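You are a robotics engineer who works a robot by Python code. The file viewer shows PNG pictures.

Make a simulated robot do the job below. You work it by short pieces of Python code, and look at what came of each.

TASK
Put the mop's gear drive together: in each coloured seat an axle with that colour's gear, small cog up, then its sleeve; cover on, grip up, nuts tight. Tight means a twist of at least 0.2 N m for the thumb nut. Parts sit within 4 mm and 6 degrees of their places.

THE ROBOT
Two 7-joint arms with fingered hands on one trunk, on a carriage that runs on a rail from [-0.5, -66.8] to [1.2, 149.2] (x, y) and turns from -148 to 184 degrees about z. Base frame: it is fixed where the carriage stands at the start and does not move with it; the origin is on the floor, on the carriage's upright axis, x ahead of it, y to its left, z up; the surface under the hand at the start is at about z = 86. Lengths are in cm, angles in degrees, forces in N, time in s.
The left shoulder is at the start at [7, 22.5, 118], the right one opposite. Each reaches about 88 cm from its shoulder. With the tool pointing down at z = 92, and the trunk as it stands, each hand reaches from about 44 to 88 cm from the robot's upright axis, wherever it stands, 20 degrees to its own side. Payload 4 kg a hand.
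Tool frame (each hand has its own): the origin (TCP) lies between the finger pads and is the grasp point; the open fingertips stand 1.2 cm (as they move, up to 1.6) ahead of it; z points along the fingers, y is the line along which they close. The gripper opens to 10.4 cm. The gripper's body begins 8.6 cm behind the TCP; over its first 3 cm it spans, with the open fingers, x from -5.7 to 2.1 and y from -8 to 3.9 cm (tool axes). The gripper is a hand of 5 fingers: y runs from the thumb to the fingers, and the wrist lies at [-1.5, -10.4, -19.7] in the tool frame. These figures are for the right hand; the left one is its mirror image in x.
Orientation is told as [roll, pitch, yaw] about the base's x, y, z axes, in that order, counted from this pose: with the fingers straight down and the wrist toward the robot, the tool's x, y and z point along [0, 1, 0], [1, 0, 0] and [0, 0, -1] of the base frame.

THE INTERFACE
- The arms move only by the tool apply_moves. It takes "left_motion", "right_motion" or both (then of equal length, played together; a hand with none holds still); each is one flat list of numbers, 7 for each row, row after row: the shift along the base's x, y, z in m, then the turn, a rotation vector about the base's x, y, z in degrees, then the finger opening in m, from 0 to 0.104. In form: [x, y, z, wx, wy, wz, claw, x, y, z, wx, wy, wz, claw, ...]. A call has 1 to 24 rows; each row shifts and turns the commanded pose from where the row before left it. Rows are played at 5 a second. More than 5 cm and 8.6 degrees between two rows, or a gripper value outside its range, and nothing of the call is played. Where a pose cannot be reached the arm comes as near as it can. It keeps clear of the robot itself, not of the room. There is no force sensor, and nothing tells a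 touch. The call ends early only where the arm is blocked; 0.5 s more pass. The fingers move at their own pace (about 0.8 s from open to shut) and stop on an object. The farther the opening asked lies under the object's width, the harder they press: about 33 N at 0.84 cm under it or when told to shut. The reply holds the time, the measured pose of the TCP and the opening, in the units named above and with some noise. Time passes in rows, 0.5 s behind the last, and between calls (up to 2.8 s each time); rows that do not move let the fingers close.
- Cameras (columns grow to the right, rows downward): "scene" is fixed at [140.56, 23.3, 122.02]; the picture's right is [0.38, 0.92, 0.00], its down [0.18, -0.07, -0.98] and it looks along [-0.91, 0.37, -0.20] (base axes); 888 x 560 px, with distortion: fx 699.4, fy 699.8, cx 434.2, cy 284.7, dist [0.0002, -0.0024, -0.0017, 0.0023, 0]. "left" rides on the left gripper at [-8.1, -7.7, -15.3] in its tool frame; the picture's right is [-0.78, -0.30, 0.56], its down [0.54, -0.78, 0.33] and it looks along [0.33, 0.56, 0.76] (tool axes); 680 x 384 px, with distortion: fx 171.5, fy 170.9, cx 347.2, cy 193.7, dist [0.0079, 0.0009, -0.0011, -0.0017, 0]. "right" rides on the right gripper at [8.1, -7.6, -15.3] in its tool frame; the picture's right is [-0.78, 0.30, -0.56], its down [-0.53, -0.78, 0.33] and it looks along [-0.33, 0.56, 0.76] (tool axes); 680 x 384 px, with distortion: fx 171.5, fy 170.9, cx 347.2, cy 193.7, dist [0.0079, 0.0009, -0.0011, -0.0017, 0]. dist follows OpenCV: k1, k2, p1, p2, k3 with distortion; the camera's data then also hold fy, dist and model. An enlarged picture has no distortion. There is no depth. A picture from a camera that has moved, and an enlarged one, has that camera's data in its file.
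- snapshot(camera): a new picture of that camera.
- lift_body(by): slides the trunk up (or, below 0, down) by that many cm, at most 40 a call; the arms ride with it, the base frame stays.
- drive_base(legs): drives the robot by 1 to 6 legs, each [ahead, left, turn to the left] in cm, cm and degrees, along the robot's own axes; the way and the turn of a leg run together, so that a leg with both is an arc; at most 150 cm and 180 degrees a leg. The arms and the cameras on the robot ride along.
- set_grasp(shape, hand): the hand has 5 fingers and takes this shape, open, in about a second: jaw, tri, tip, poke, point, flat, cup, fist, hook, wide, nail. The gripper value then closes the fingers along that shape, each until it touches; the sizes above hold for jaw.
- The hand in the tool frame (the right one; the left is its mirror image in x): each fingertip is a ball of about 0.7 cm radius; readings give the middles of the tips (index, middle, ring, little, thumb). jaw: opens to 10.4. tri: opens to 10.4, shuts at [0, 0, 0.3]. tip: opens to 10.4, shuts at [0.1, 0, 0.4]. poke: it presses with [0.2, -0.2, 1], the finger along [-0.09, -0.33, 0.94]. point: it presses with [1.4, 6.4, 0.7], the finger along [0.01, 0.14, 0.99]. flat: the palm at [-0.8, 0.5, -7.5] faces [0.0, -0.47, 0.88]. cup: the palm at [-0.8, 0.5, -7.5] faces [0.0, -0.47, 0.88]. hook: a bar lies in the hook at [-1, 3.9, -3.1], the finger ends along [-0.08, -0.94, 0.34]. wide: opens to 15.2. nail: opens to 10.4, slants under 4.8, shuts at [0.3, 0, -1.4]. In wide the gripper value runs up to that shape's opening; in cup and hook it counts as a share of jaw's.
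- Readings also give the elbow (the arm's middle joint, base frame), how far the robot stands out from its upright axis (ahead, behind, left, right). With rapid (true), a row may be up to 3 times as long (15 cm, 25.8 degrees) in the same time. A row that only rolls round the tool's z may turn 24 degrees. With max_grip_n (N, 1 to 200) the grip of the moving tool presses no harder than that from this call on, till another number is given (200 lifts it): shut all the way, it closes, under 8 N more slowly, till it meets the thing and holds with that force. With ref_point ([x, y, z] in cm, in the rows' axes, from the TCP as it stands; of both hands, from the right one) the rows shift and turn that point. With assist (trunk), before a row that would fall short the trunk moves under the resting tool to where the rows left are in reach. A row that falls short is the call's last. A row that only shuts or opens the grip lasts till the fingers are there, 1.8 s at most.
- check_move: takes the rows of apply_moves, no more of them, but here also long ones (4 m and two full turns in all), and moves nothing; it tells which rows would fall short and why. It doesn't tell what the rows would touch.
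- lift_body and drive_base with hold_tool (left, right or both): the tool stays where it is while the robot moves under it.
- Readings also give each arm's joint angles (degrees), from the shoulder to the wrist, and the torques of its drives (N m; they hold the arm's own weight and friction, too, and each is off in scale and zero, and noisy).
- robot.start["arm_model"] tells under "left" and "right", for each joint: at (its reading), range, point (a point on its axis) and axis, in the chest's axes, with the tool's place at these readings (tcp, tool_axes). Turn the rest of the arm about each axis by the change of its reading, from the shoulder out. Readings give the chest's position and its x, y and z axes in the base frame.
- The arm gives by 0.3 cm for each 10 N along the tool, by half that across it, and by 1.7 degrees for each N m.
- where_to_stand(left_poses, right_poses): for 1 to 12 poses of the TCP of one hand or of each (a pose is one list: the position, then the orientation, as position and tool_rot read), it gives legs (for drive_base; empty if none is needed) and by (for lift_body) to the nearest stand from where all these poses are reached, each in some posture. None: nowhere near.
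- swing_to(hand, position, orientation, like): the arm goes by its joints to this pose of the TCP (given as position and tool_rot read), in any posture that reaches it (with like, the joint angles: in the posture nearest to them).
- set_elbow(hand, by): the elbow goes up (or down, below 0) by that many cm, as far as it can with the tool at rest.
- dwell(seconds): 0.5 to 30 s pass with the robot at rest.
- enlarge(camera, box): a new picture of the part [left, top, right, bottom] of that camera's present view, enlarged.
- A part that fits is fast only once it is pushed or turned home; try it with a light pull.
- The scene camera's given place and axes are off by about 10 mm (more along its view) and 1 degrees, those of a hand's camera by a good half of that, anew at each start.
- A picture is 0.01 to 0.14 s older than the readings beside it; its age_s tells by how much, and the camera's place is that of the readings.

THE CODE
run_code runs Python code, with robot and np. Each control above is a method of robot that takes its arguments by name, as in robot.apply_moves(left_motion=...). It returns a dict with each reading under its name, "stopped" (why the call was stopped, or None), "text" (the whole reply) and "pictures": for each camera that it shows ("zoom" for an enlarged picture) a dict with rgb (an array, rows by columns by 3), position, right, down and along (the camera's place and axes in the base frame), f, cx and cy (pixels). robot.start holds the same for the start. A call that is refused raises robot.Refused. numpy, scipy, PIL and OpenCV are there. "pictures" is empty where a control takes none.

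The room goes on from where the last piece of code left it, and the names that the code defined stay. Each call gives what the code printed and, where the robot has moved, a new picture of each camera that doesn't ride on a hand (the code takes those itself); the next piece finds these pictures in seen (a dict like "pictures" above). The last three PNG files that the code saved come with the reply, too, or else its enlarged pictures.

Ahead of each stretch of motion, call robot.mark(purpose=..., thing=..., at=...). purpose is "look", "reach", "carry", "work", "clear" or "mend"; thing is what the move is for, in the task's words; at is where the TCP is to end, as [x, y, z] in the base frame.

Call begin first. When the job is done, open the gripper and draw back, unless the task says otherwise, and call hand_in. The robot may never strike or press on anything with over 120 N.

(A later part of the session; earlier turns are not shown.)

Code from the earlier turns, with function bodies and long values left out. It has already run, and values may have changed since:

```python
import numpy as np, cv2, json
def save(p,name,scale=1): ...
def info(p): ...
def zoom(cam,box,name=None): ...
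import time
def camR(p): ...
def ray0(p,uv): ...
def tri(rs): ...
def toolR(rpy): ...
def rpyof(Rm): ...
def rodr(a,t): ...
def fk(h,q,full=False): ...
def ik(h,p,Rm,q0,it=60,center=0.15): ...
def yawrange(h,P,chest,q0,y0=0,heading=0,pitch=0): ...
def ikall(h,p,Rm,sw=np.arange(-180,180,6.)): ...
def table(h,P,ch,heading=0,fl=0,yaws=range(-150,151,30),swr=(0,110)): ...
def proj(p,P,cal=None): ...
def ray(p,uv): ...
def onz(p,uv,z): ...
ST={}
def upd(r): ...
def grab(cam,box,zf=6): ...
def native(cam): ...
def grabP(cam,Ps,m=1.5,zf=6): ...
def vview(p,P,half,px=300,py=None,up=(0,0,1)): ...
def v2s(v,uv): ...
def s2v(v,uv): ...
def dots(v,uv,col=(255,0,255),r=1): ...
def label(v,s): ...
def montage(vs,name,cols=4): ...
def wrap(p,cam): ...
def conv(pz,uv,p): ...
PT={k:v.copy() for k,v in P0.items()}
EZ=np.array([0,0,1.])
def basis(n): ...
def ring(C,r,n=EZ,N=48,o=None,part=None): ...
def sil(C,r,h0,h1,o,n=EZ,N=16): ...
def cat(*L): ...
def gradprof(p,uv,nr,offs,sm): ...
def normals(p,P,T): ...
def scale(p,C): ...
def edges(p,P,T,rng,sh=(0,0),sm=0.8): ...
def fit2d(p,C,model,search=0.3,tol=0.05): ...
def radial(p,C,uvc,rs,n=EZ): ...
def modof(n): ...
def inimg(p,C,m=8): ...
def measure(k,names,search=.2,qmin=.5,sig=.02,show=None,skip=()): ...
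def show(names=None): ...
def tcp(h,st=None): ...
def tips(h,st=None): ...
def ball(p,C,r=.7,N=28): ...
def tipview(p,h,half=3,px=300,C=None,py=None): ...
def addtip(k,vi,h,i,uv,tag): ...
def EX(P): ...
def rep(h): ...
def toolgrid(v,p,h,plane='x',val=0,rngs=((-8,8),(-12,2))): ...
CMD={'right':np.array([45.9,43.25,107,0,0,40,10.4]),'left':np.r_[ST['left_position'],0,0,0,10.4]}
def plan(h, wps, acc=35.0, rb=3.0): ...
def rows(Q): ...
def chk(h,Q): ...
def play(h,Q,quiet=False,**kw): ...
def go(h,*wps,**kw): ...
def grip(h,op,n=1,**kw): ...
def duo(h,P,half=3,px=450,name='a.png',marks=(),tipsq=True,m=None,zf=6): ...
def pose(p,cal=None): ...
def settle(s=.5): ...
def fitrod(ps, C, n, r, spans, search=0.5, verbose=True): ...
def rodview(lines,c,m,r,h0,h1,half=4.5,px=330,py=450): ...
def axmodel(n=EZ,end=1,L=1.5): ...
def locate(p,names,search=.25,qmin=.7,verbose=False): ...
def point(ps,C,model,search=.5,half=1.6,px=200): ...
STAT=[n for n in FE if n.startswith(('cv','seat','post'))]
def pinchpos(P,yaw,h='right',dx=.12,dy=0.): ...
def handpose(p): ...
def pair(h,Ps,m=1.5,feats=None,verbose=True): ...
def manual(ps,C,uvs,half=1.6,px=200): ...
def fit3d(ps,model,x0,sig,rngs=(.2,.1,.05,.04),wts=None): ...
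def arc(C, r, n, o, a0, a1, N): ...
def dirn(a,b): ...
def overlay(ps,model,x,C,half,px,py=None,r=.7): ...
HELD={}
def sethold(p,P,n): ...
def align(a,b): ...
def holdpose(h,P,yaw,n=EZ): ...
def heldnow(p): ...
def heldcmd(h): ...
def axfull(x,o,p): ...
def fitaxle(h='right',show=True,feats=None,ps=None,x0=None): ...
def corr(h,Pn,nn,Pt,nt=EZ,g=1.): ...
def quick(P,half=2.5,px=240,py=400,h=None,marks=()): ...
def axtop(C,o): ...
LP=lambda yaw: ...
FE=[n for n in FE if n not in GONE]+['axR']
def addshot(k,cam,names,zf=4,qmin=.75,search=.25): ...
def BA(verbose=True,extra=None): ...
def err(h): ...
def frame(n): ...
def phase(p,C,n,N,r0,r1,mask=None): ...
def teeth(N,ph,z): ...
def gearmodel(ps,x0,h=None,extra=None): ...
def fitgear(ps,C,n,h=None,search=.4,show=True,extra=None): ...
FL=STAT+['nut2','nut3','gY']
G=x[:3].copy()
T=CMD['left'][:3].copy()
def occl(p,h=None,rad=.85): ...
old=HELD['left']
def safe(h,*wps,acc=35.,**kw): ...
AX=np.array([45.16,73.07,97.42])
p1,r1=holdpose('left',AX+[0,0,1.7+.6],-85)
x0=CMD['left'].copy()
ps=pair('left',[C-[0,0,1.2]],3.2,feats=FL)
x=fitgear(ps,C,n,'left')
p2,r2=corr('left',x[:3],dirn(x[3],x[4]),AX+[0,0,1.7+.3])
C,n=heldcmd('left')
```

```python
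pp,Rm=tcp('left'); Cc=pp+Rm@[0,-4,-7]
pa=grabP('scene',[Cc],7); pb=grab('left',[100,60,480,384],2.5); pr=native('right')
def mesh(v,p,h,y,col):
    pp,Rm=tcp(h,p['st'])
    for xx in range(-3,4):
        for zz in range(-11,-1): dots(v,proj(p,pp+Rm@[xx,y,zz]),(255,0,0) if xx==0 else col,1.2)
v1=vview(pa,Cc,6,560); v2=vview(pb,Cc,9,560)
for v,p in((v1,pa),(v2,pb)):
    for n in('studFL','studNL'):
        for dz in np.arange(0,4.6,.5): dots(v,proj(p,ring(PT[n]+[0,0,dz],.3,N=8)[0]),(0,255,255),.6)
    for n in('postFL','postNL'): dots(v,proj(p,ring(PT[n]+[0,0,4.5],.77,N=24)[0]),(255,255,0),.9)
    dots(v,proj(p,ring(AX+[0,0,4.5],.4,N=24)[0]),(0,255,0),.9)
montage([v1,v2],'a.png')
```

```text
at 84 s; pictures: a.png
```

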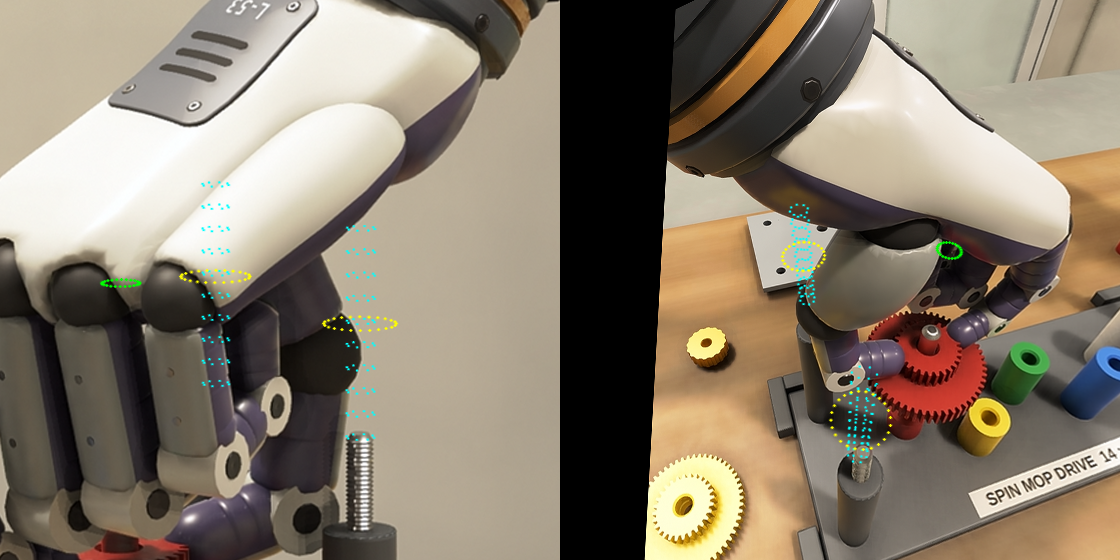

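```python
p3,r3=corr('left',*heldcmd('left'),np.r_[AX[:2],91.72+.6],g=.5); p3[:2]=.5*(p3[:2]+CMD['left'][:2])
go('left',(p3,r3,None,3)); print(ST['left_fingertips'],heldcmd('left'))
robot.mark(purpose='clear',thing='red gear',at=[45.4,73,101])
grip('left',3.7); print(ST['left_fingertips'])
montage(quick(np.r_[AX[:2],94],6,560,500,'left'),'a.png')
```

```text
left 7 rows p [45.46, 72.98, 90.65] err [-0.08 -0.12 -0.01] rot [-1.2, -0.1, -85.0] open 2.26 q [25, 34, -42, 100, 69, -71, -47] cz 133.6
[[-0.32, 1.89, -1.46], [0.93, -0.26, -5.9], [2.45, -0.48, -6.51], [3.65, -0.64, -7.04], [-0.15, -2.02, -1.5]] (array([45.095, 72.962, 92.266]), array([-0.001,  0.001,  1.   ]))
left 1 rows p [45.43, 73.0, 90.65] err [-0.11 -0.1  -0.01] rot [-1.1, -0.2, -84.9] open 4.06 q [25, 34, -42, 100, 69, -71, -47] cz 133.6
[[-0.14, 2.58, -1.39], [0.88, -0.37, -4.81], [2.48, -0.78, -5.79], [3.74, -0.83, -6.39], [-0.24, -2.87, -1.5]]
at 87 s; pictures: scene, a.png
```

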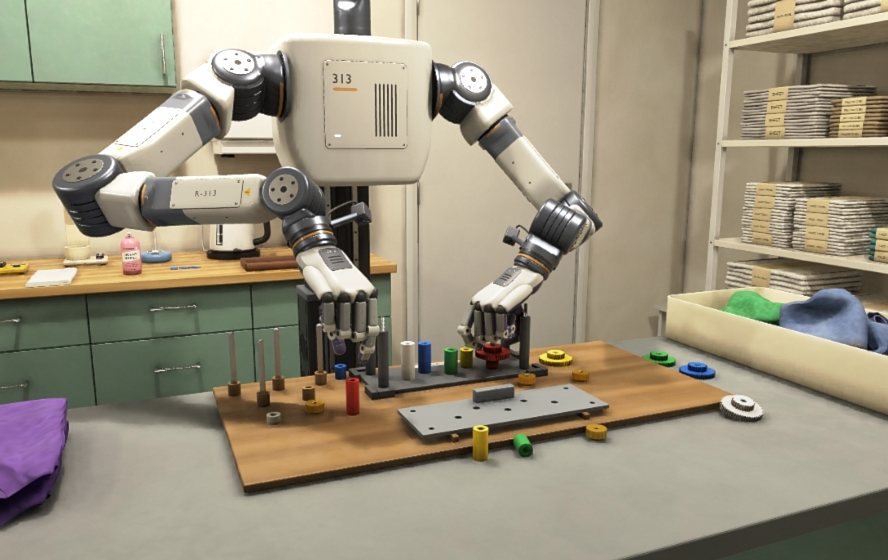

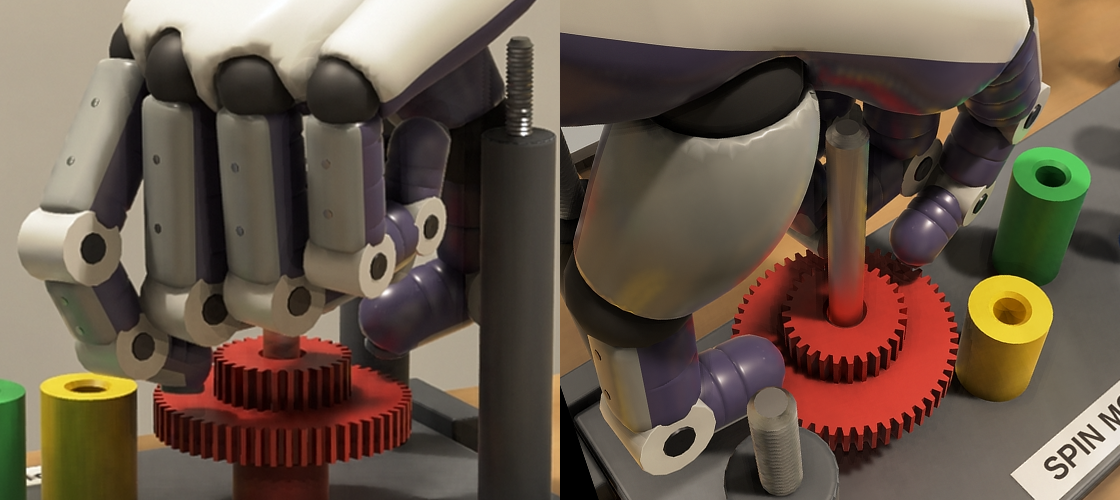

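```python
x0=CMD['left'].copy(); GY=PT['gY']; T=pinchpos([GY[0],GY[1],90.4],-45,'left',dx=.33)
robot.mark(purpose='reach',thing='yellow gear',at=[T[0],T[1],87.3])
safe('left',(x0[:3]+[.1,0,10.3],None,None,12,1.5),((T[0],T[1],101),-50,None,20,3),(T,-45,None,14))
for n in('gR','seatR'):
    if n in FE: FE.remove(n)
STAT=[n for n in STAT if n!='seatR']; FL=[n for n in FL if n!='seatR']
SL=PT['slR']; T=pinchpos([SL[0],SL[1],SL[2]-.5],20,dx=.03); T[:2]-=.4*err('right')[:2]
robot.mark(purpose='reach',thing='red sleeve',at=T.tolist())
go('right',(T,20,3.2,7))
grip('right',0,max_grip_n=8); print(ST['right_fingertips'])
robot.mark(purpose='carry',thing='red sleeve onto its axle',at=[45.1,73.1,96])
go('right',(T+[0,0,2.5],None,None,5)); settle(); print(ST['right_fingertips'],ST['right_opening'])
def slmodel(L,ps,h,low=True):
    sel={}
    def model(x,o,p):
        B=x[:3]; n=dirn(x[3],x[4]); Tp=B+L*n
        W,T=cat(sil(B,.9,.1,L-.1,o,n,int(6+3*L)),arc(B,.9,n,o,-75,75,20),ring(Tp,.9,n,36),ring(Tp,.515,n,24))
        if id(p) not in sel: sel[id(p)]=occl(p,h,.7)(W)
        return W[sel[id(p)]],T[sel[id(p)]]
    return model
def fitsleeve(ps,B,n,L,h='right',show=True,rngs=(.25,.15,.08,.04)):
    x=np.r_[B,n[0]/n[2],n[1]/n[2]]
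    for it in range(2):
        M=slmodel(L,ps,h); x,q,s_=fit3d(ps,M,x,[.3,.3,.3,.06,.06],rngs if it==0 else (.06,.035))
    print('sleeve',x.round(3),round(q,2),s_.round(3))
    if show: montage(overlay(ps,M,x,x[:3]+[0,0,L/2-.3],2.2,330,int(75*(L+2.6)),r=.8),'a.png')
    return x
LS=dict(R=4.7,Y=3.8,G=2.9,B=2.0,W=1.1)
B=SL+[0,0,2.5-4.7]; ps=pair('right',[B,B+[0,0,4.7]]); x=fitsleeve(ps,B,EZ,4.7); sethold(ps[1],x[:3],dirn(x[3],x[4]))
```

```text
left 14 rows p [44.56, 85.71, 90.36] err [ 0.01 -0.08 -0.04] rot [-0.1, 0.2, -45.2] open 3.73 q [4, 49, -25, 113, 54, -55, -15] cz 133.8
right 5 rows p [53.75, 47.38, 91.44] err [-0.04 -0.06  0.02] rot [0.1, 0.1, 19.8] open 2.97 q [37, 44, -62, 105, 30, -57, 40] cz 133.8
right 1 rows p [53.75, 47.38, 91.46] err [-0.04 -0.06  0.04] rot [0.1, 0.1, 19.8] open 1.23 q [37, 44, -62, 105, 30, -57, 40] cz 133.8
[[0.1, 1.31, 0.35], [-0.88, -0.39, -5.3], [-2.41, -0.71, -6.23], [-3.58, -0.79, -6.63], [0.01, -1.37, 0.33]]
right 4 rows p [53.8, 47.45, 93.97] err [0.01 0.01 0.05] rot [0.1, 0.1, 19.8] open 1.23 q [39, 45, -61, 108, 32, -60, 40] cz 133.8
[[0.1, 1.31, 0.35], [-0.79, -0.33, -5.91], [-2.52, -0.5, -6.56], [-3.68, -0.55, -6.95], [0.01, -1.37, 0.33]] 1.23
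locate 12 d [-0.08 -0.07  0.12] [0.   0.02 0.03] res 0.007
sleeve [53.704 47.455 89.8    0.03   0.002] 0.89 [0.009 0.007 0.003 0.002 0.002]
held [0.02 0.01 4.1 ] [-0.008  0.026 -1.   ]
at 95 s; pictures: scene, a.png
```

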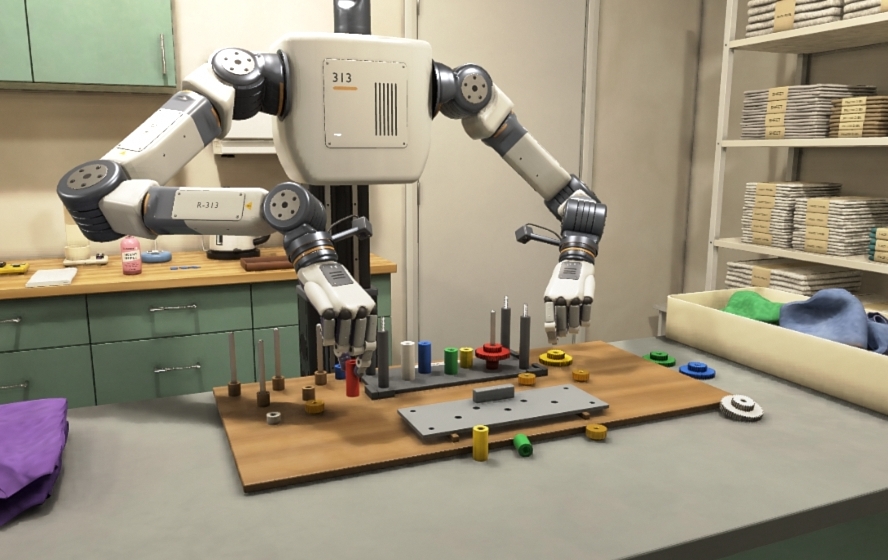

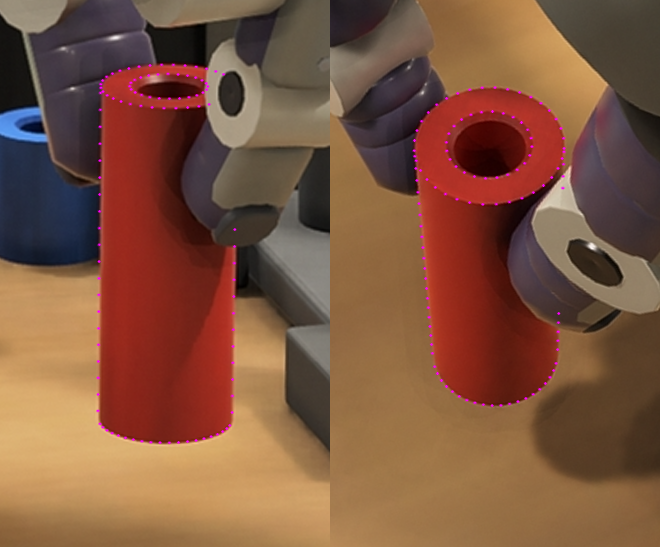

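```python
p1,r1=holdpose('right',AX+[0,0,.6],10); x0=CMD['right'].copy(); zt=100+HELD['right'][0][2]
safe('right',((x0[0]-.5,x0[1]+2,zt),None,None,16,4),((p1[0],p1[1],zt),r1,None,20,1.5),(p1,r1,None,6)); settle(); print(ST['right_opening'])
B,n=heldcmd('right'); ps=pair('right',[B-[0,0,7],B+[0,0,4.7]],2.5); B,n=heldnow(ps[1]); print(B,n)
x=fitsleeve(ps,B,n,4.7)
def axtip(C,o): return cat(sil(C,.4,-.25,-2.5,o,N=14),arc(C-.2*EZ,.4,EZ,o,-90,90,8),ring(C,.2,N=12))
P,e,vs=point(ps,AX,axtip,.2); print(P,e); montage(vs,'b.png')
xg=fitgear(ps,np.r_[AX[:2],91.72],EZ,None,search=.05,show=False)
```

```text
right 13 rows p [44.94, 73.13, 102.07] err [-0.1   0.07 -0.05] rot [-0.4, -1.4, 10.1] open 1.27 q [49, 5, -75, 109, 14, -100, 70] cz 133.8
1.27
locate 12 d [-0.13 -0.06  0.05] [-0.03 -0.03  0.01] res 0.012
[45.023 73.153 97.932] [-0.    -0.001  1.   ]
sleeve [44.963 73.252 97.961  0.014 -0.01 ] 0.82 [0.008 0.009 0.004 0.002 0.002]
[45.221 73.041 97.422] [0.021 0.021]
gear [45.206 73.067 91.705 -0.004  0.   ] ph [4.41 1.55] (4.47 1.53) q 0.80 0.46 0.45 [0.003 0.004 0.005 0.003 0.003]
at 99 s; pictures: scene, a.png, b.png
```

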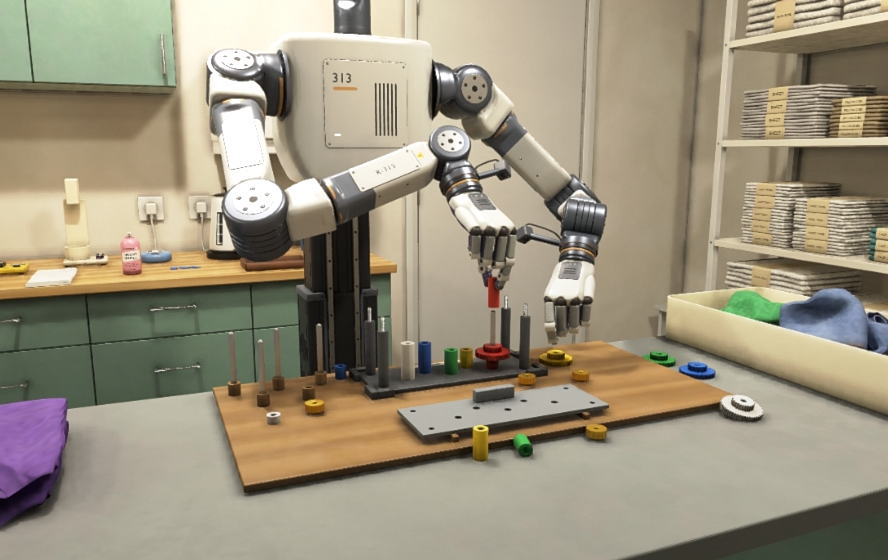

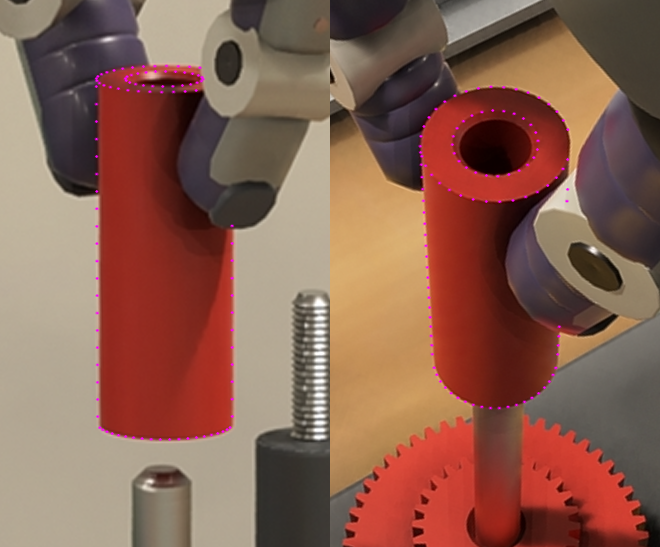

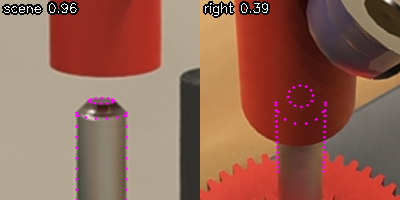

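```python
AX=np.array([45.2,73.06,97.42])
def insert_sleeve(ps,x,AX,L,zfinal,h='right'):
    n=dirn(x[3],x[4]); sethold(ps[1],x[:3],n)
    p2,r2=corr(h,x[:3],n,AX+[0,0,.3],g=.7)
    go(h,(p2,r2,None,2,.1),(p2-[0,0,1.3],None,None,2))
    B,n=heldcmd(h); ps=pair(h,[B,B+L*n],1.5); B,n=heldnow(ps[1]); x=fitsleeve(ps,B,n,L,h); print('slip',(x[:3]-B).round(2))
    assert abs(x[2]-B[2])<.2 and np.linalg.norm(x[:2]-AX[:2])<.25
    p3=CMD[h][:3]-[0,0,x[2]-zfinal+.05]
    go(h,(p3,None,None,4)); print(heldcmd(h)[0])
insert_sleeve(ps,x,AX,4.7,91.71)
montage(quick(np.r_[AX[:2],94.5],4,360,420,'right'),'b.png')
```

```text
held [ 0.13 -0.03  4.07] [-0.02   0.038 -0.999]
right 5 rows p [45.08, 73.02, 100.41] err [-0.16  0.12 -0.17] rot [-0.6, -1.8, 10.2] open 1.26 q [48, 6, -76, 108, 12, -98, 71] cz 133.8
locate 12 d [-0.11  0.02  0.01] [-0.03 -0.1  -0.01] res 0.009
sleeve [45.173 73.063 96.421 -0.004 -0.002] 0.83 [0.008 0.009 0.003 0.002 0.002]
slip [ 0.02 -0.04  0.  ]
right 7 rows p [45.08, 72.98, 95.8] err [-0.16  0.08 -0.02] rot [-0.7, -1.9, 10.1] open 1.26 q [45, 7, -80, 104, 9, -92, 72] cz 133.7
[45.172 73.081 91.733]
at 102 s; pictures: scene, a.png, b.png
```

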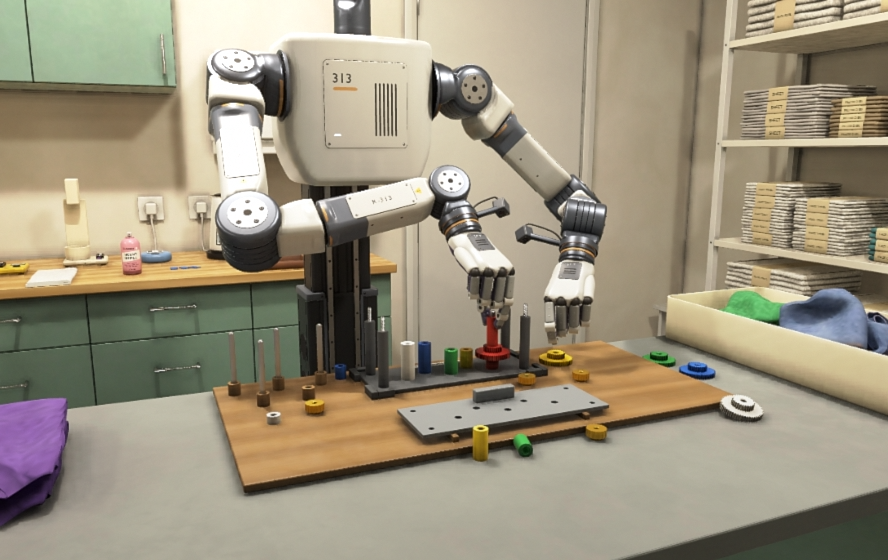

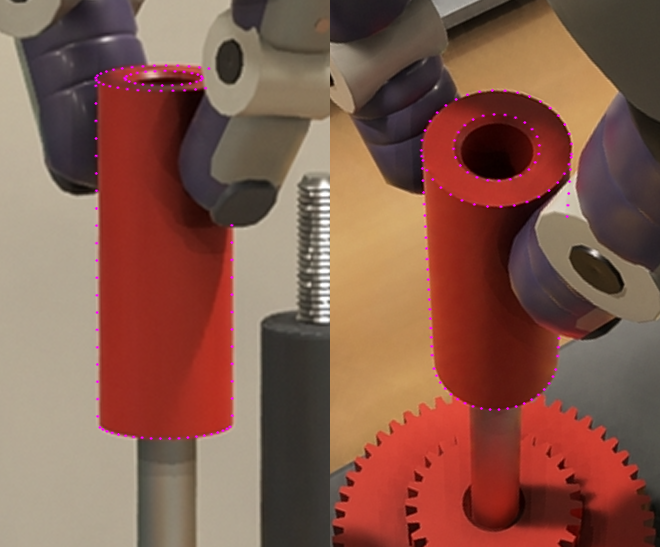

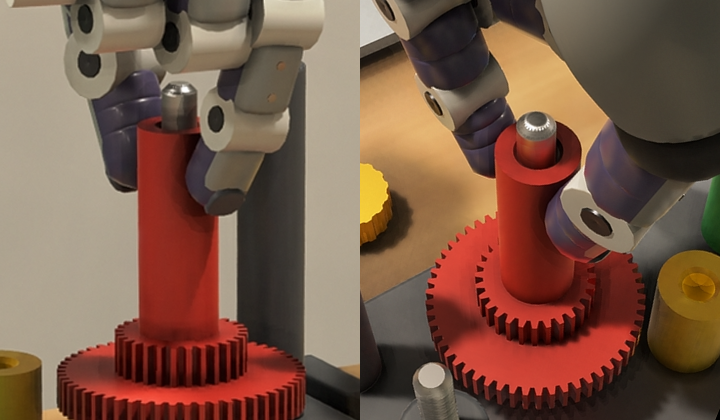

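```python
def handnow(h,feats=None):
    feats=feats or STAT; w=grabP(h,[PT[n] for n in feats],1.2,3.5); locate(w,feats,verbose=True); return handpose(w)
def drop(n):
    for L in (FE,STAT,FL):
        if n in L: L.remove(n)
def fetch_axle(name,seat,yaw=40,rel=3.2):
    A=PT[name]; x0=CMD['right'].copy(); T=pinchpos([A[0],A[1],98.6],yaw,dx=.03)
    robot.mark(purpose='reach',thing='axle for the %s seat'%seat,at=[T[0],T[1],95.75])
    safe('right',((x0[0],x0[1],102),None,None,12,2.5),((T[0],T[1],102),yaw,2.4,22,2.5),(T,yaw,2.4,8)); settle()
    pp,Rm=handnow('right'); d=T-pp; print('hover offset',d.round(2))
    T2=CMD['right'][:3]+.8*d; T2[2]=95.8
    go('right',(T2,None,None,5))
    grip('right',0,max_grip_n=8); print(ST['right_fingertips'])
    robot.mark(purpose='carry',thing='axle into the %s seat'%seat,at=(PT['seat'+seat[0].upper()]*[1,1,0]+[0,0,96.5]).tolist())
    go('right',(T2+[0,0,2.8],None,None,4)); settle(); drop(name)
    B=A+[0,0,2.8-9.41]; ps=pair('right',[B,B+[0,0,9.4]],1.3); pp,Rm=handpose(ps[1])
    Tp=pp+Rm@[.1,.05,-.8]; n=(Tp-B)/np.linalg.norm(Tp-B)
    x,q,s_=fit3d(ps,axfull,np.r_[B,n[0]/n[2],n[1]/n[2]],[.3,.3,.3,.05,.05],(.35,.25,.15,.08,.04)); print(x.round(3),round(q,2),ST['right_opening'])
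    montage(overlay(ps,axfull,x,x[:3]+[0,0,4.3],3.,240,480),'a.png'); sethold(ps[1],x[:3],dirn(x[3],x[4]))
    return x,q
robot.mark(purpose='clear',thing='red sleeve',at=[45.2,73,102])
grip('right',3.0,quiet=True)
x,q=fetch_axle('ax5','yellow')
```

```text
right 12 rows p [40.05, 46.43, 98.66] err [0.08 0.06 0.06] rot [-0.1, 0.1, 40.1] open 2.51 q [40, 65, -69, 133, 40, -53, 33] cz 133.8
locate 15 d [-0.07 -0.02 -0.04] [-0.15 -0.14  0.06] res 0.011
hover offset [ 0.08  0.09 -0.07]
right 4 rows p [40.0, 46.38, 95.89] err [-0.03 -0.07  0.09] rot [-0.1, 0.1, 40.1] open 2.51 q [37, 64, -70, 130, 35, -50, 33] cz 133.8
right 1 rows p [40.0, 46.37, 95.89] err [-0.03 -0.08  0.09] rot [-0.1, 0.1, 40.1] open 0.50 q [37, 64, -70, 130, 35, -50, 33] cz 133.8
[[0.12, 0.72, 0.32], [-0.9, -0.36, -5.4], [-2.52, -0.61, -6.19], [-3.64, -0.84, -6.65], [0.02, -1.13, 0.17]]
right 5 rows p [40.06, 46.55, 98.47] err [ 0.03  0.1  -0.13] rot [-0.1, 0.1, 40.1] open 0.43 q [41, 65, -70, 133, 39, -52, 33] cz 133.9
locate 15 d [-0.01  0.   -0.06] [-0.14 -0.1  -0.07] res 0.015
[39.864 46.262 89.912  0.011  0.004] 0.73 0.43
held [-0.02 -0.11  8.66] [-0.007  0.008 -1.   ]
at 112 s; pictures: scene, a.png
```

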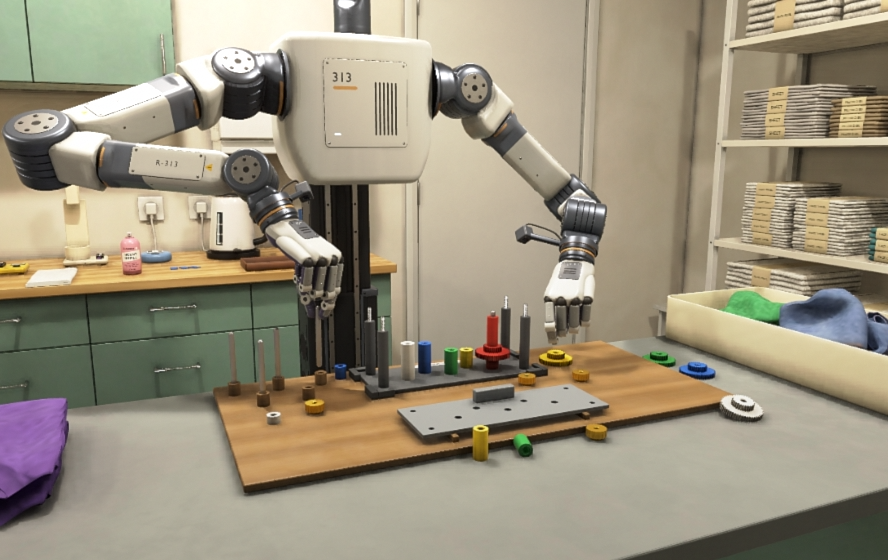

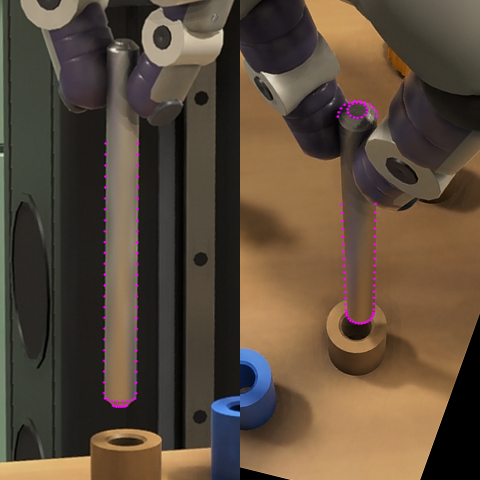

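```python
def carry_axle(seat,yaw=10,via=None):
    S=PT['seat'+seat]; p1,r1=holdpose('right',S+[0,0,.6],yaw); x0=CMD['right'].copy(); zt=99.4+HELD['right'][0][2]
    v=via if via is not None else (max(x0[0],43.5),x0[1]+1)
    safe('right',((x0[0],x0[1],x0[2]+2),None,None,12,2),((v[0],v[1],zt),None,None,18,3),((p1[0],p1[1],zt),r1,None,22,2.5),(p1,r1,None,10)); settle()
    drop('seat'+seat); ps,x=fitaxle(); print('seat',S.round(2),'off',(x[:3]-S).round(2),ST['right_opening']); return ps,x
def insert_axle(ps,x,seat):
    S=PT['seat'+seat]; n=dirn(x[3],x[4]); sethold(ps[1],x[:3],n)
    p2,r2=corr('right',x[:3],n,S+[0,0,.3],g=.8)
    go('right',(p2,r2,None,2,.1),(p2-[0,0,1.1],None,None,1.8))
    B,n=heldcmd('right'); ps=pair('right',[B+9.4*n,B+[0,0,1]],1.5); B,n=heldnow(ps[1]); Tp=B+9.41*n
    uv,q,pts=fit2d(ps[1],Tp,axtop,.35); slip=np.linalg.norm(uv-proj(ps[1],Tp))/scale(ps[1],Tp); print('bottom',B.round(2),'slip',round(slip,2),round(q,2),'err',err('right').round(2))
    montage([dots(vview(p,B+4.5*n,3,240,480),proj(p,np.array([Tp,B+5*n,S])),r=1.2) for p in ps],'a.png')
    assert slip<.15 and B[2]<S[2]-.5
    p3=CMD['right'][:3]-[0,0,B[2]-88.0+.22]; p3[:2]+=.7*(S[:2]-Tp[:2])
    go('right',(p3+[0,0,.6],None,None,4,.1),(p3,None,None,1.5)); B,n=heldcmd('right'); print('bottom',B.round(2))
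ps,x=carry_axle('Y')
```

```text
right 14 rows p [43.06, 69.4, 100.14] err [-0.03 -0.15 -0.03] rot [-0.6, -0.6, 10.2] open 0.43 q [56, 13, -85, 115, 20, -97, 81] cz 133.8
locate 10 d [-0.02 -0.1   0.07] [-0.05 -0.1   0.06] res 0.009
pred [42.99 69.37 91.44] fit [42.96  68.91  91.247  0.025  0.05 ] 0.54 [0.019 0.011 0.011 0.003 0.002]
seat [43.06 69.47 90.91] off [-0.1  -0.56  0.34] 0.44
at 116 s; pictures: scene, a.png
```

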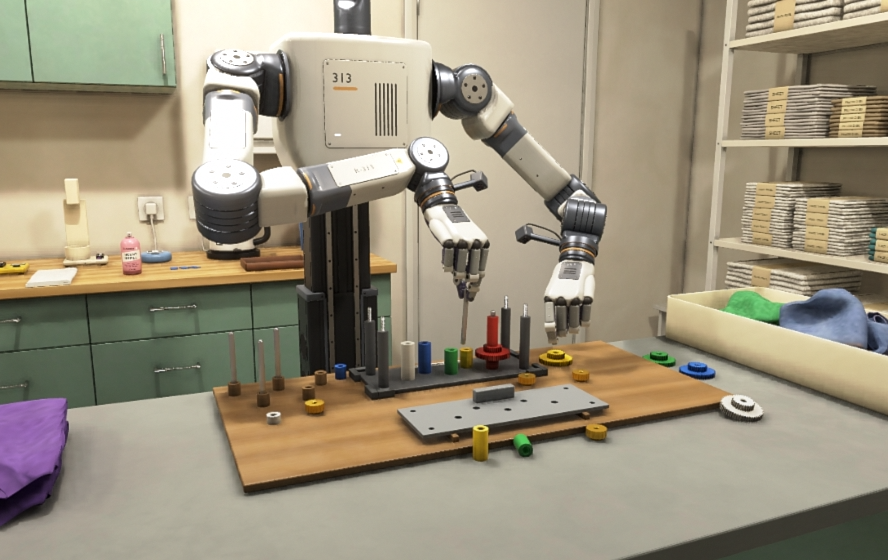

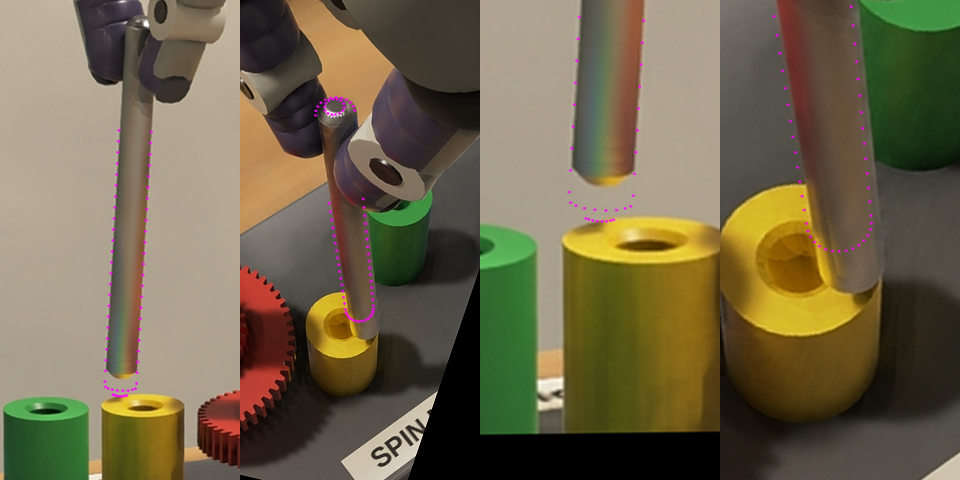

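```python
def gradimg(p,sm=1.3):
    k=('G',sm)
    if k not in p:
        a=cv2.GaussianBlur(np.sqrt(p['rgb'].astype(np.float32)+4)*16,(0,0),sm); p[k]=(cv2.Sobel(a,-1,1,0,ksize=3)/8,cv2.Sobel(a,-1,0,1,ksize=3)/8)
    return p[k]
def score(ps,model,x,smc=.03):
    s=0
    for p in ps:
        P,T=model(x,pose(p)[0],p); uv,nr=normals(p,P,T); gx,gy=gradimg(p,float(np.round(max(1,smc*scale(p,P[0]))*2)/2)); H,W=gx.shape[:2]
        i=np.clip(np.round(uv[:,1]).astype(int),0,H-1); j=np.clip(np.round(uv[:,0]).astype(int),0,W-1)
        s+=np.mean(np.sqrt(np.minimum(np.linalg.norm(gx[i,j]*nr[:,:1]+gy[i,j]*nr[:,1:],axis=1),14)))
    return s
def axsearch(ps,B,n,span=1.2):
    Tp=B+9.41*n; uv,q,_=fit2d(ps[1],Tp,axtop,.35); o,d=ray(ps[1],uv); best=[]
    # the end in the scene picture by a plain shift search, for several slopes
    for dx in np.arange(-span,span+.01,.1):
        for dy in np.arange(-span,span+.01,.1):
            for dz in(-.15,0,.15):
                T2=o+d*((Tp[2]+dz-o[2])/d[2]); m=T2-(B+[dx,dy,dz]); m/=np.linalg.norm(m); x=np.r_[T2-9.41*m,m[0]/m[2],m[1]/m[2]]
                best.append((score(ps,axfull,x,.05),x))
    best.sort(key=lambda t:-t[0]); out=[]
    for s,x in best[:6]:
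        x,q,s_=fit3d(ps,axfull,x,[.3,.3,.3,.05,.05],(.15,.08,.05,.04)); out.append((score(ps,axfull,x),q,x))
    s,q,x=max(out,key=lambda t:t[0]); return x,q
def fitaxle(h='right',show=True,feats=None,ps=None,pred=None):
    B,n=pred or heldcmd(h); ps=ps or pair(h,[B,B+9.4*n],2,feats)
    if pred is None: B,n=heldnow(ps[1])
    x,q=axsearch(ps,B,n); print('pred',B.round(2),'fit',x.round(3),round(q,2))
    if show: montage(overlay(ps,axfull,x,x[:3]+[0,0,4],3.,240,480)+overlay(ps,axfull,x,x[:3]-[0,0,.3],1.5,240,480),'a.png')
    return ps,x
t=time.time(); settle(); print(ST['right_fingertips']); ps,x=fitaxle(); print(time.time()-t,(x[:3]-PT['seatY']).round(2))
```

```text
[[0.12, 0.72, 0.32], [-0.89, -0.3, -5.44], [-2.46, -0.63, -6.18], [-3.66, -0.77, -6.78], [0.06, -1.13, 0.14]]
locate 10 d [-0.02 -0.09  0.07] [-0.05 -0.1   0.05] res 0.008
pred [42.99 69.38 91.45] fit [42.304 69.243 91.524  0.08   0.024] 0.86
15.409778594970703 [-0.76 -0.23  0.62]
at 116 s; pictures: scene, a.png
```

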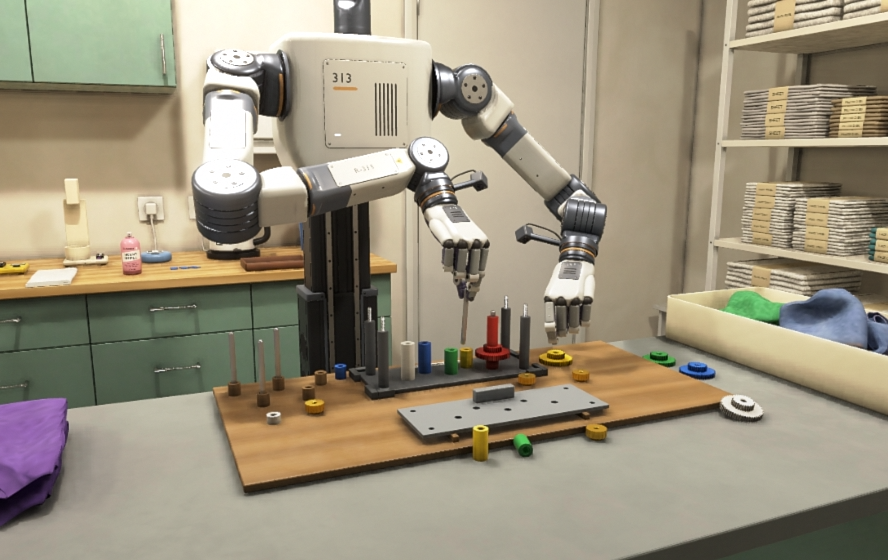

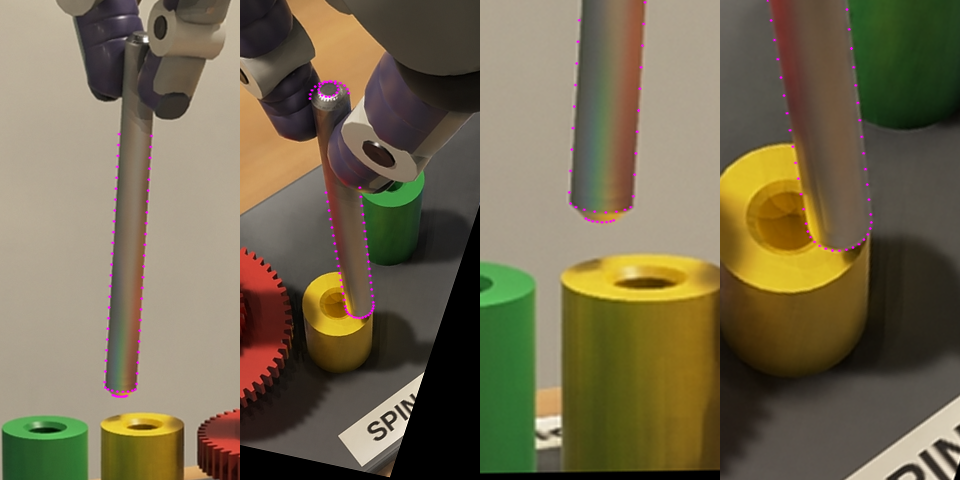

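```python
def place_axle(ps,x,seat):
    S=PT['seat'+seat]
    if np.linalg.norm(x[:2]-S[:2])>.4 or np.hypot(x[3],x[4])>.035:
        n=dirn(x[3],x[4]); sethold(ps[1],x[:3],n); p2,r2=corr('right',x[:3],n,S+[0,0,.45])
        go('right',(p2,r2,None,2)); settle(); ps,x=fitaxle(show=False); print('off',(x[:3]-S).round(2))
        assert np.linalg.norm(x[:2]-S[:2])<.4 and np.hypot(x[3],x[4])<.035
    insert_axle(ps,x,seat)
place_axle(ps,x,'Y')
montage(quick(np.r_[PT['seatY'][:2],94.5],4,360,420,'right'),'b.png')
```

```text
held [-0.03 -0.81  8.58] [ 0.     0.092 -0.996]
right 5 rows p [43.01, 69.42, 100.03] err [-0.15 -0.15 -0.01] rot [0.2, -5.2, 10.2] open 0.41 q [55, 14, -87, 117, 14, -96, 83] cz 133.8
locate 11 d [-0.04 -0.1  -0.09] [-0.03 -0.05 -0.  ] res 0.008
pred [43.01 69.48 91.39] fit [42.75  69.649 91.256  0.037 -0.034] 0.84
off [-0.31  0.18  0.35]
Traceback (most recent call last):
  File "code59", line 9, in <module>
    place_axle(ps,x,'Y')
    ~~~~~~~~~~^^^^^^^^^^
  File "code59", line 7, in place_axle
    assert np.linalg.norm(x[:2]-S[:2])<.4 and np.hypot(x[3],x[4])<.035
           ^^^^^^^^^^^^^^^^^^^^^^^^^^^^^^^^^^^^^^^^^^^^^^^^^^^^^^^^^^^
AssertionError
at 118 s; pictures: scene, 591_zoom.png, 593_zoom.png, 594_zoom.png
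```

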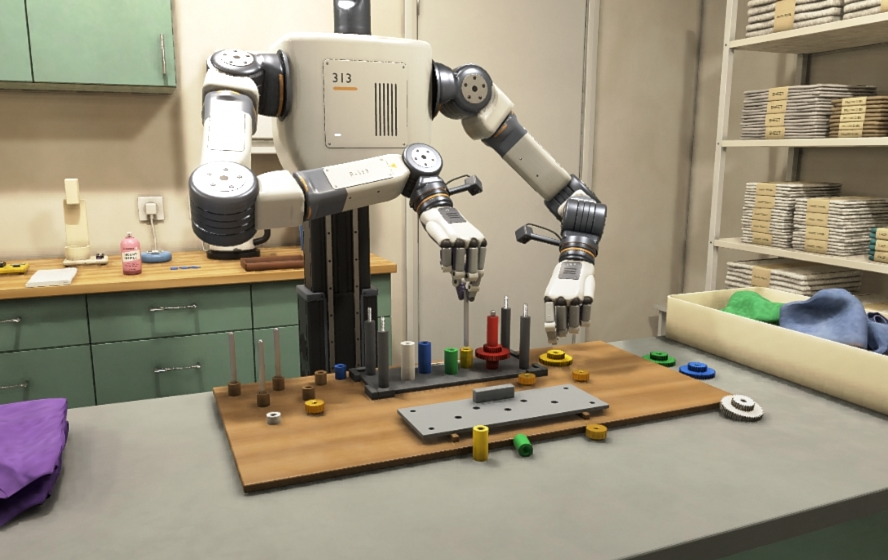

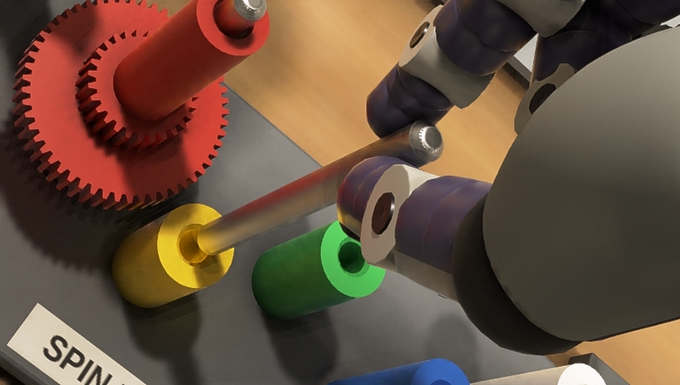

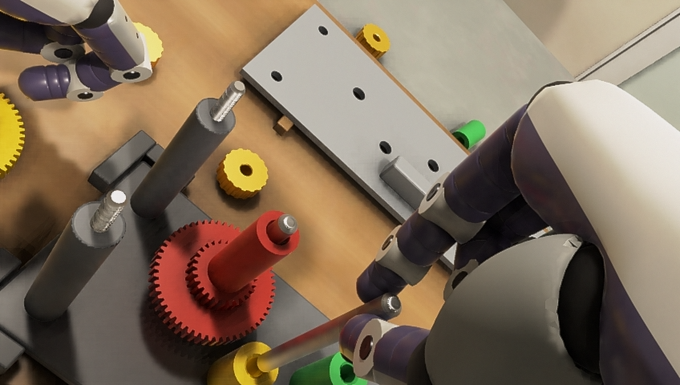

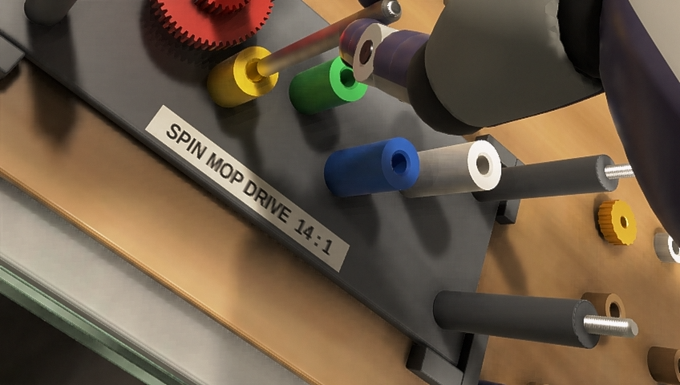

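```python
settle(); print(ST['right_fingertips'],ST['right_opening']); ps,x=fitaxle(); print((x[:3]-PT['seatY']).round(2))
```

```text
[[0.12, 0.72, 0.32], [-0.89, -0.3, -5.44], [-2.46, -0.63, -6.18], [-3.66, -0.77, -6.78], [0.05, -1.18, 0.26]] 0.33
locate 11 d [-0.05 -0.11 -0.09] [-0.02 -0.05  0.  ] res 0.011
pred [43.01 69.48 91.39] fit [42.765 69.72  91.224  0.038 -0.041] 0.79
[-0.3   0.25  0.32]
at 119 s; pictures: scene, a.png
```

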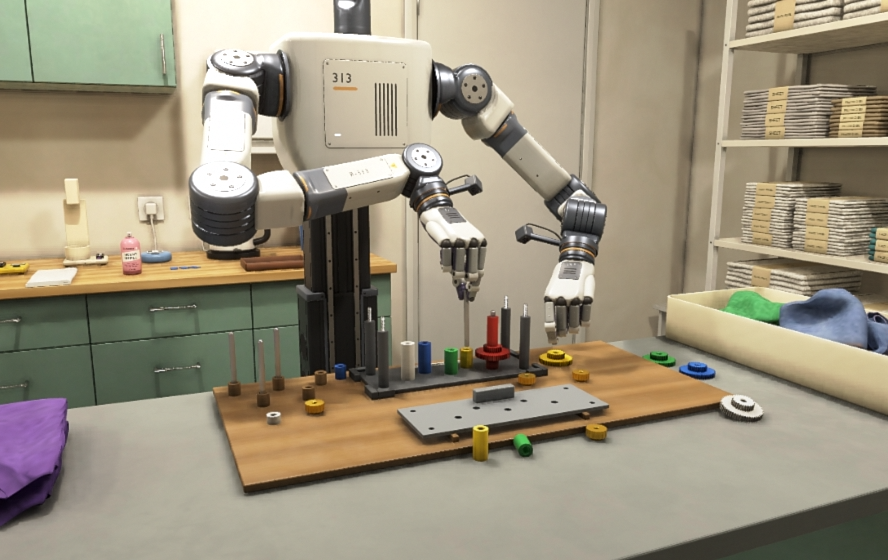

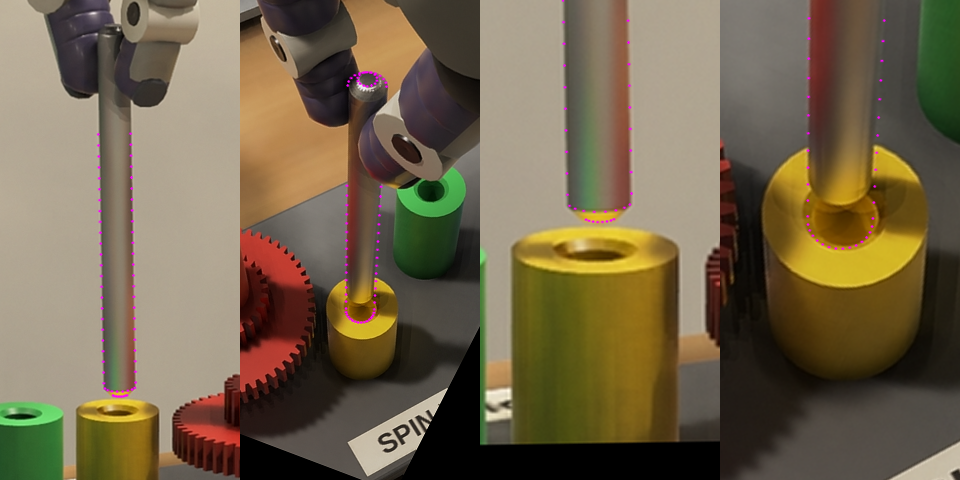

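```python
def axprofile(ps,x):
    o=pose(ps[0])[0]; d=x[:3]-o; d/=np.linalg.norm(d); Tp=x[:3]+9.41*dirn(x[3],x[4]); out=[]
    for s in np.arange(-.9,.91,.1):
        B=x[:3]+s*d; m=Tp-B; x2,q,_=fit3d(ps,axfull,np.r_[B,m[0]/m[2],m[1]/m[2]],[.1,.1,.1,.02,.02],(.06,.04))
        if not any(np.linalg.norm(x2[:3]-t[2][:3])<.04 for t in out): out.append((score(ps,axfull,x2,.015),q,x2))
    out.sort(key=lambda t:-t[0]*t[1]); return out
o_=axprofile(ps,x)
for t in o_[:5]: print(round(t[0],2),round(t[1],2),t[2].round(3))
x=o_[0][2]; montage(overlay(ps,axfull,x,x[:3]+[0,0,4],3.,240,480)+overlay(ps,axfull,x,x[:3]-[0,0,.3],1.5,240,480),'a.png')
```

```text
6.99 0.8 [42.766 69.718 91.222  0.038 -0.041]
6.99 0.79 [42.805 69.703 91.235  0.032 -0.039]
6.72 0.81 [43.007 69.6   91.291  0.005 -0.024]
6.77 0.8 [42.946 69.636 91.274  0.012 -0.03 ]
6.32 0.75 [42.32  69.929 91.095  0.088 -0.061]
at 119 s; pictures: a.png
```

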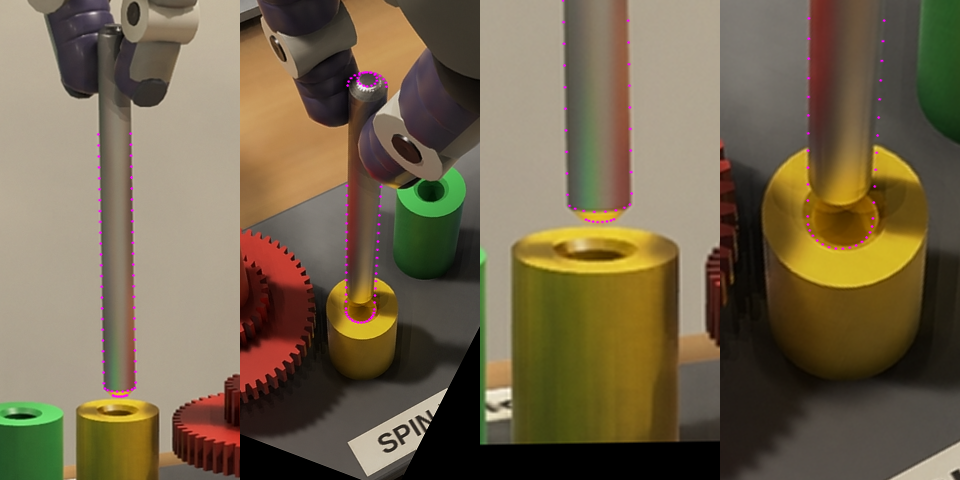

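```python
for t in o_[5:]: print(round(t[0],2),round(t[1],2),t[2].round(3))
c=min(o_,key=lambda t:abs(t[2][0]-43.25)); x=c[2]
pl=grabP('left',[x[:3],x[:3]+[0,0,9]],1.5); w=grabP('left',[PT[n] for n in FL],1.2,3.5); locate(w,FL,verbose=True); pl['d']=w['d']
montage(overlay(ps+[pl],axfull,x,x[:3]-[0,0,.0],1.3,300,480),'a.png')
```

```text
6.06 0.72 [42.404 69.885 91.12   0.076 -0.055]
6.05 0.71 [42.494 69.842 91.144  0.063 -0.049]
6.17 0.68 [42.618 69.78  91.179  0.052 -0.043]
6.22 0.66 [43.083 69.554 91.317  0.003 -0.02 ]
6.19 0.64 [43.255 69.461 91.365 -0.014 -0.009]
5.97 0.63 [41.981 70.083 90.999  0.119 -0.073]
6.06 0.62 [42.2   69.983 91.061  0.094 -0.063]
6.02 0.61 [42.091 70.031 91.029  0.103 -0.066]
5.61 0.62 [43.473 69.374 91.432 -0.036 -0.002]
5.82 0.59 [43.36  69.426 91.397 -0.027 -0.006]
5.59 0.61 [43.545 69.335 91.455 -0.044  0.002]
locate 12 d [-0.02  0.03  0.01] [ 0.03 -0.    0.06] res 0.01
at 119 s; pictures: a.png
```

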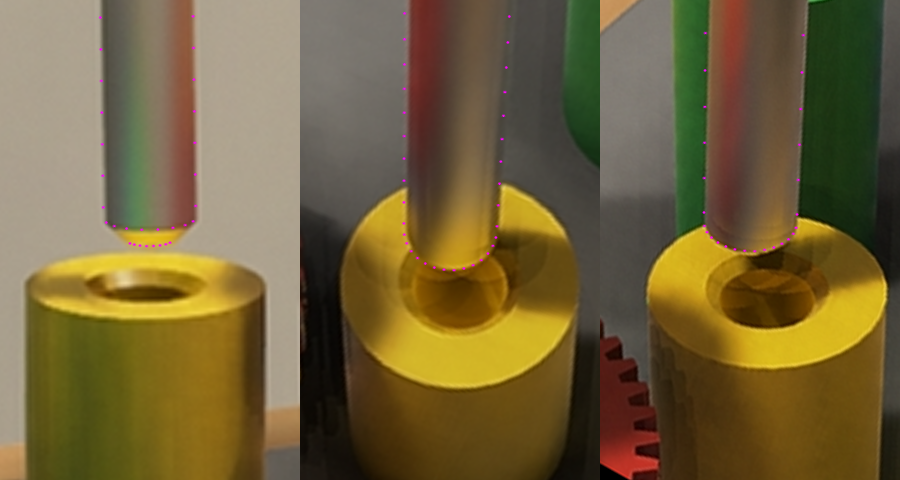

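```python
insert_axle(ps,x,'Y')
montage(quick(np.r_[PT['seatY'][:2],94.5],4,360,420,'right'),'b.png')
```

```text
held [-0.09 -0.57  8.62] [-0.004  0.075 -0.997]
right 5 rows p [42.97, 69.6, 98.84] err [-0.1  -0.04  0.06] rot [0.0, -4.4, 10.2] open 0.33 q [54, 14, -88, 115, 14, -95, 83] cz 133.8
locate 10 d [-0.13  0.01 -0.03] [-0.01 -0.08 -0.03] res 0.008
bottom [43.09 69.55 90.17] slip 0.12 0.9 err [-0.1  -0.04  0.06]
right 5 rows p [43.07, 69.57, 96.5] err [ 0.   -0.05  0.1 ] rot [0.0, -4.5, 10.2] open 0.34 q [53, 14, -90, 113, 12, -92, 84] cz 133.8
bottom [43.19 69.5  87.86]
at 121 s; pictures: scene, a.png, b.png
```

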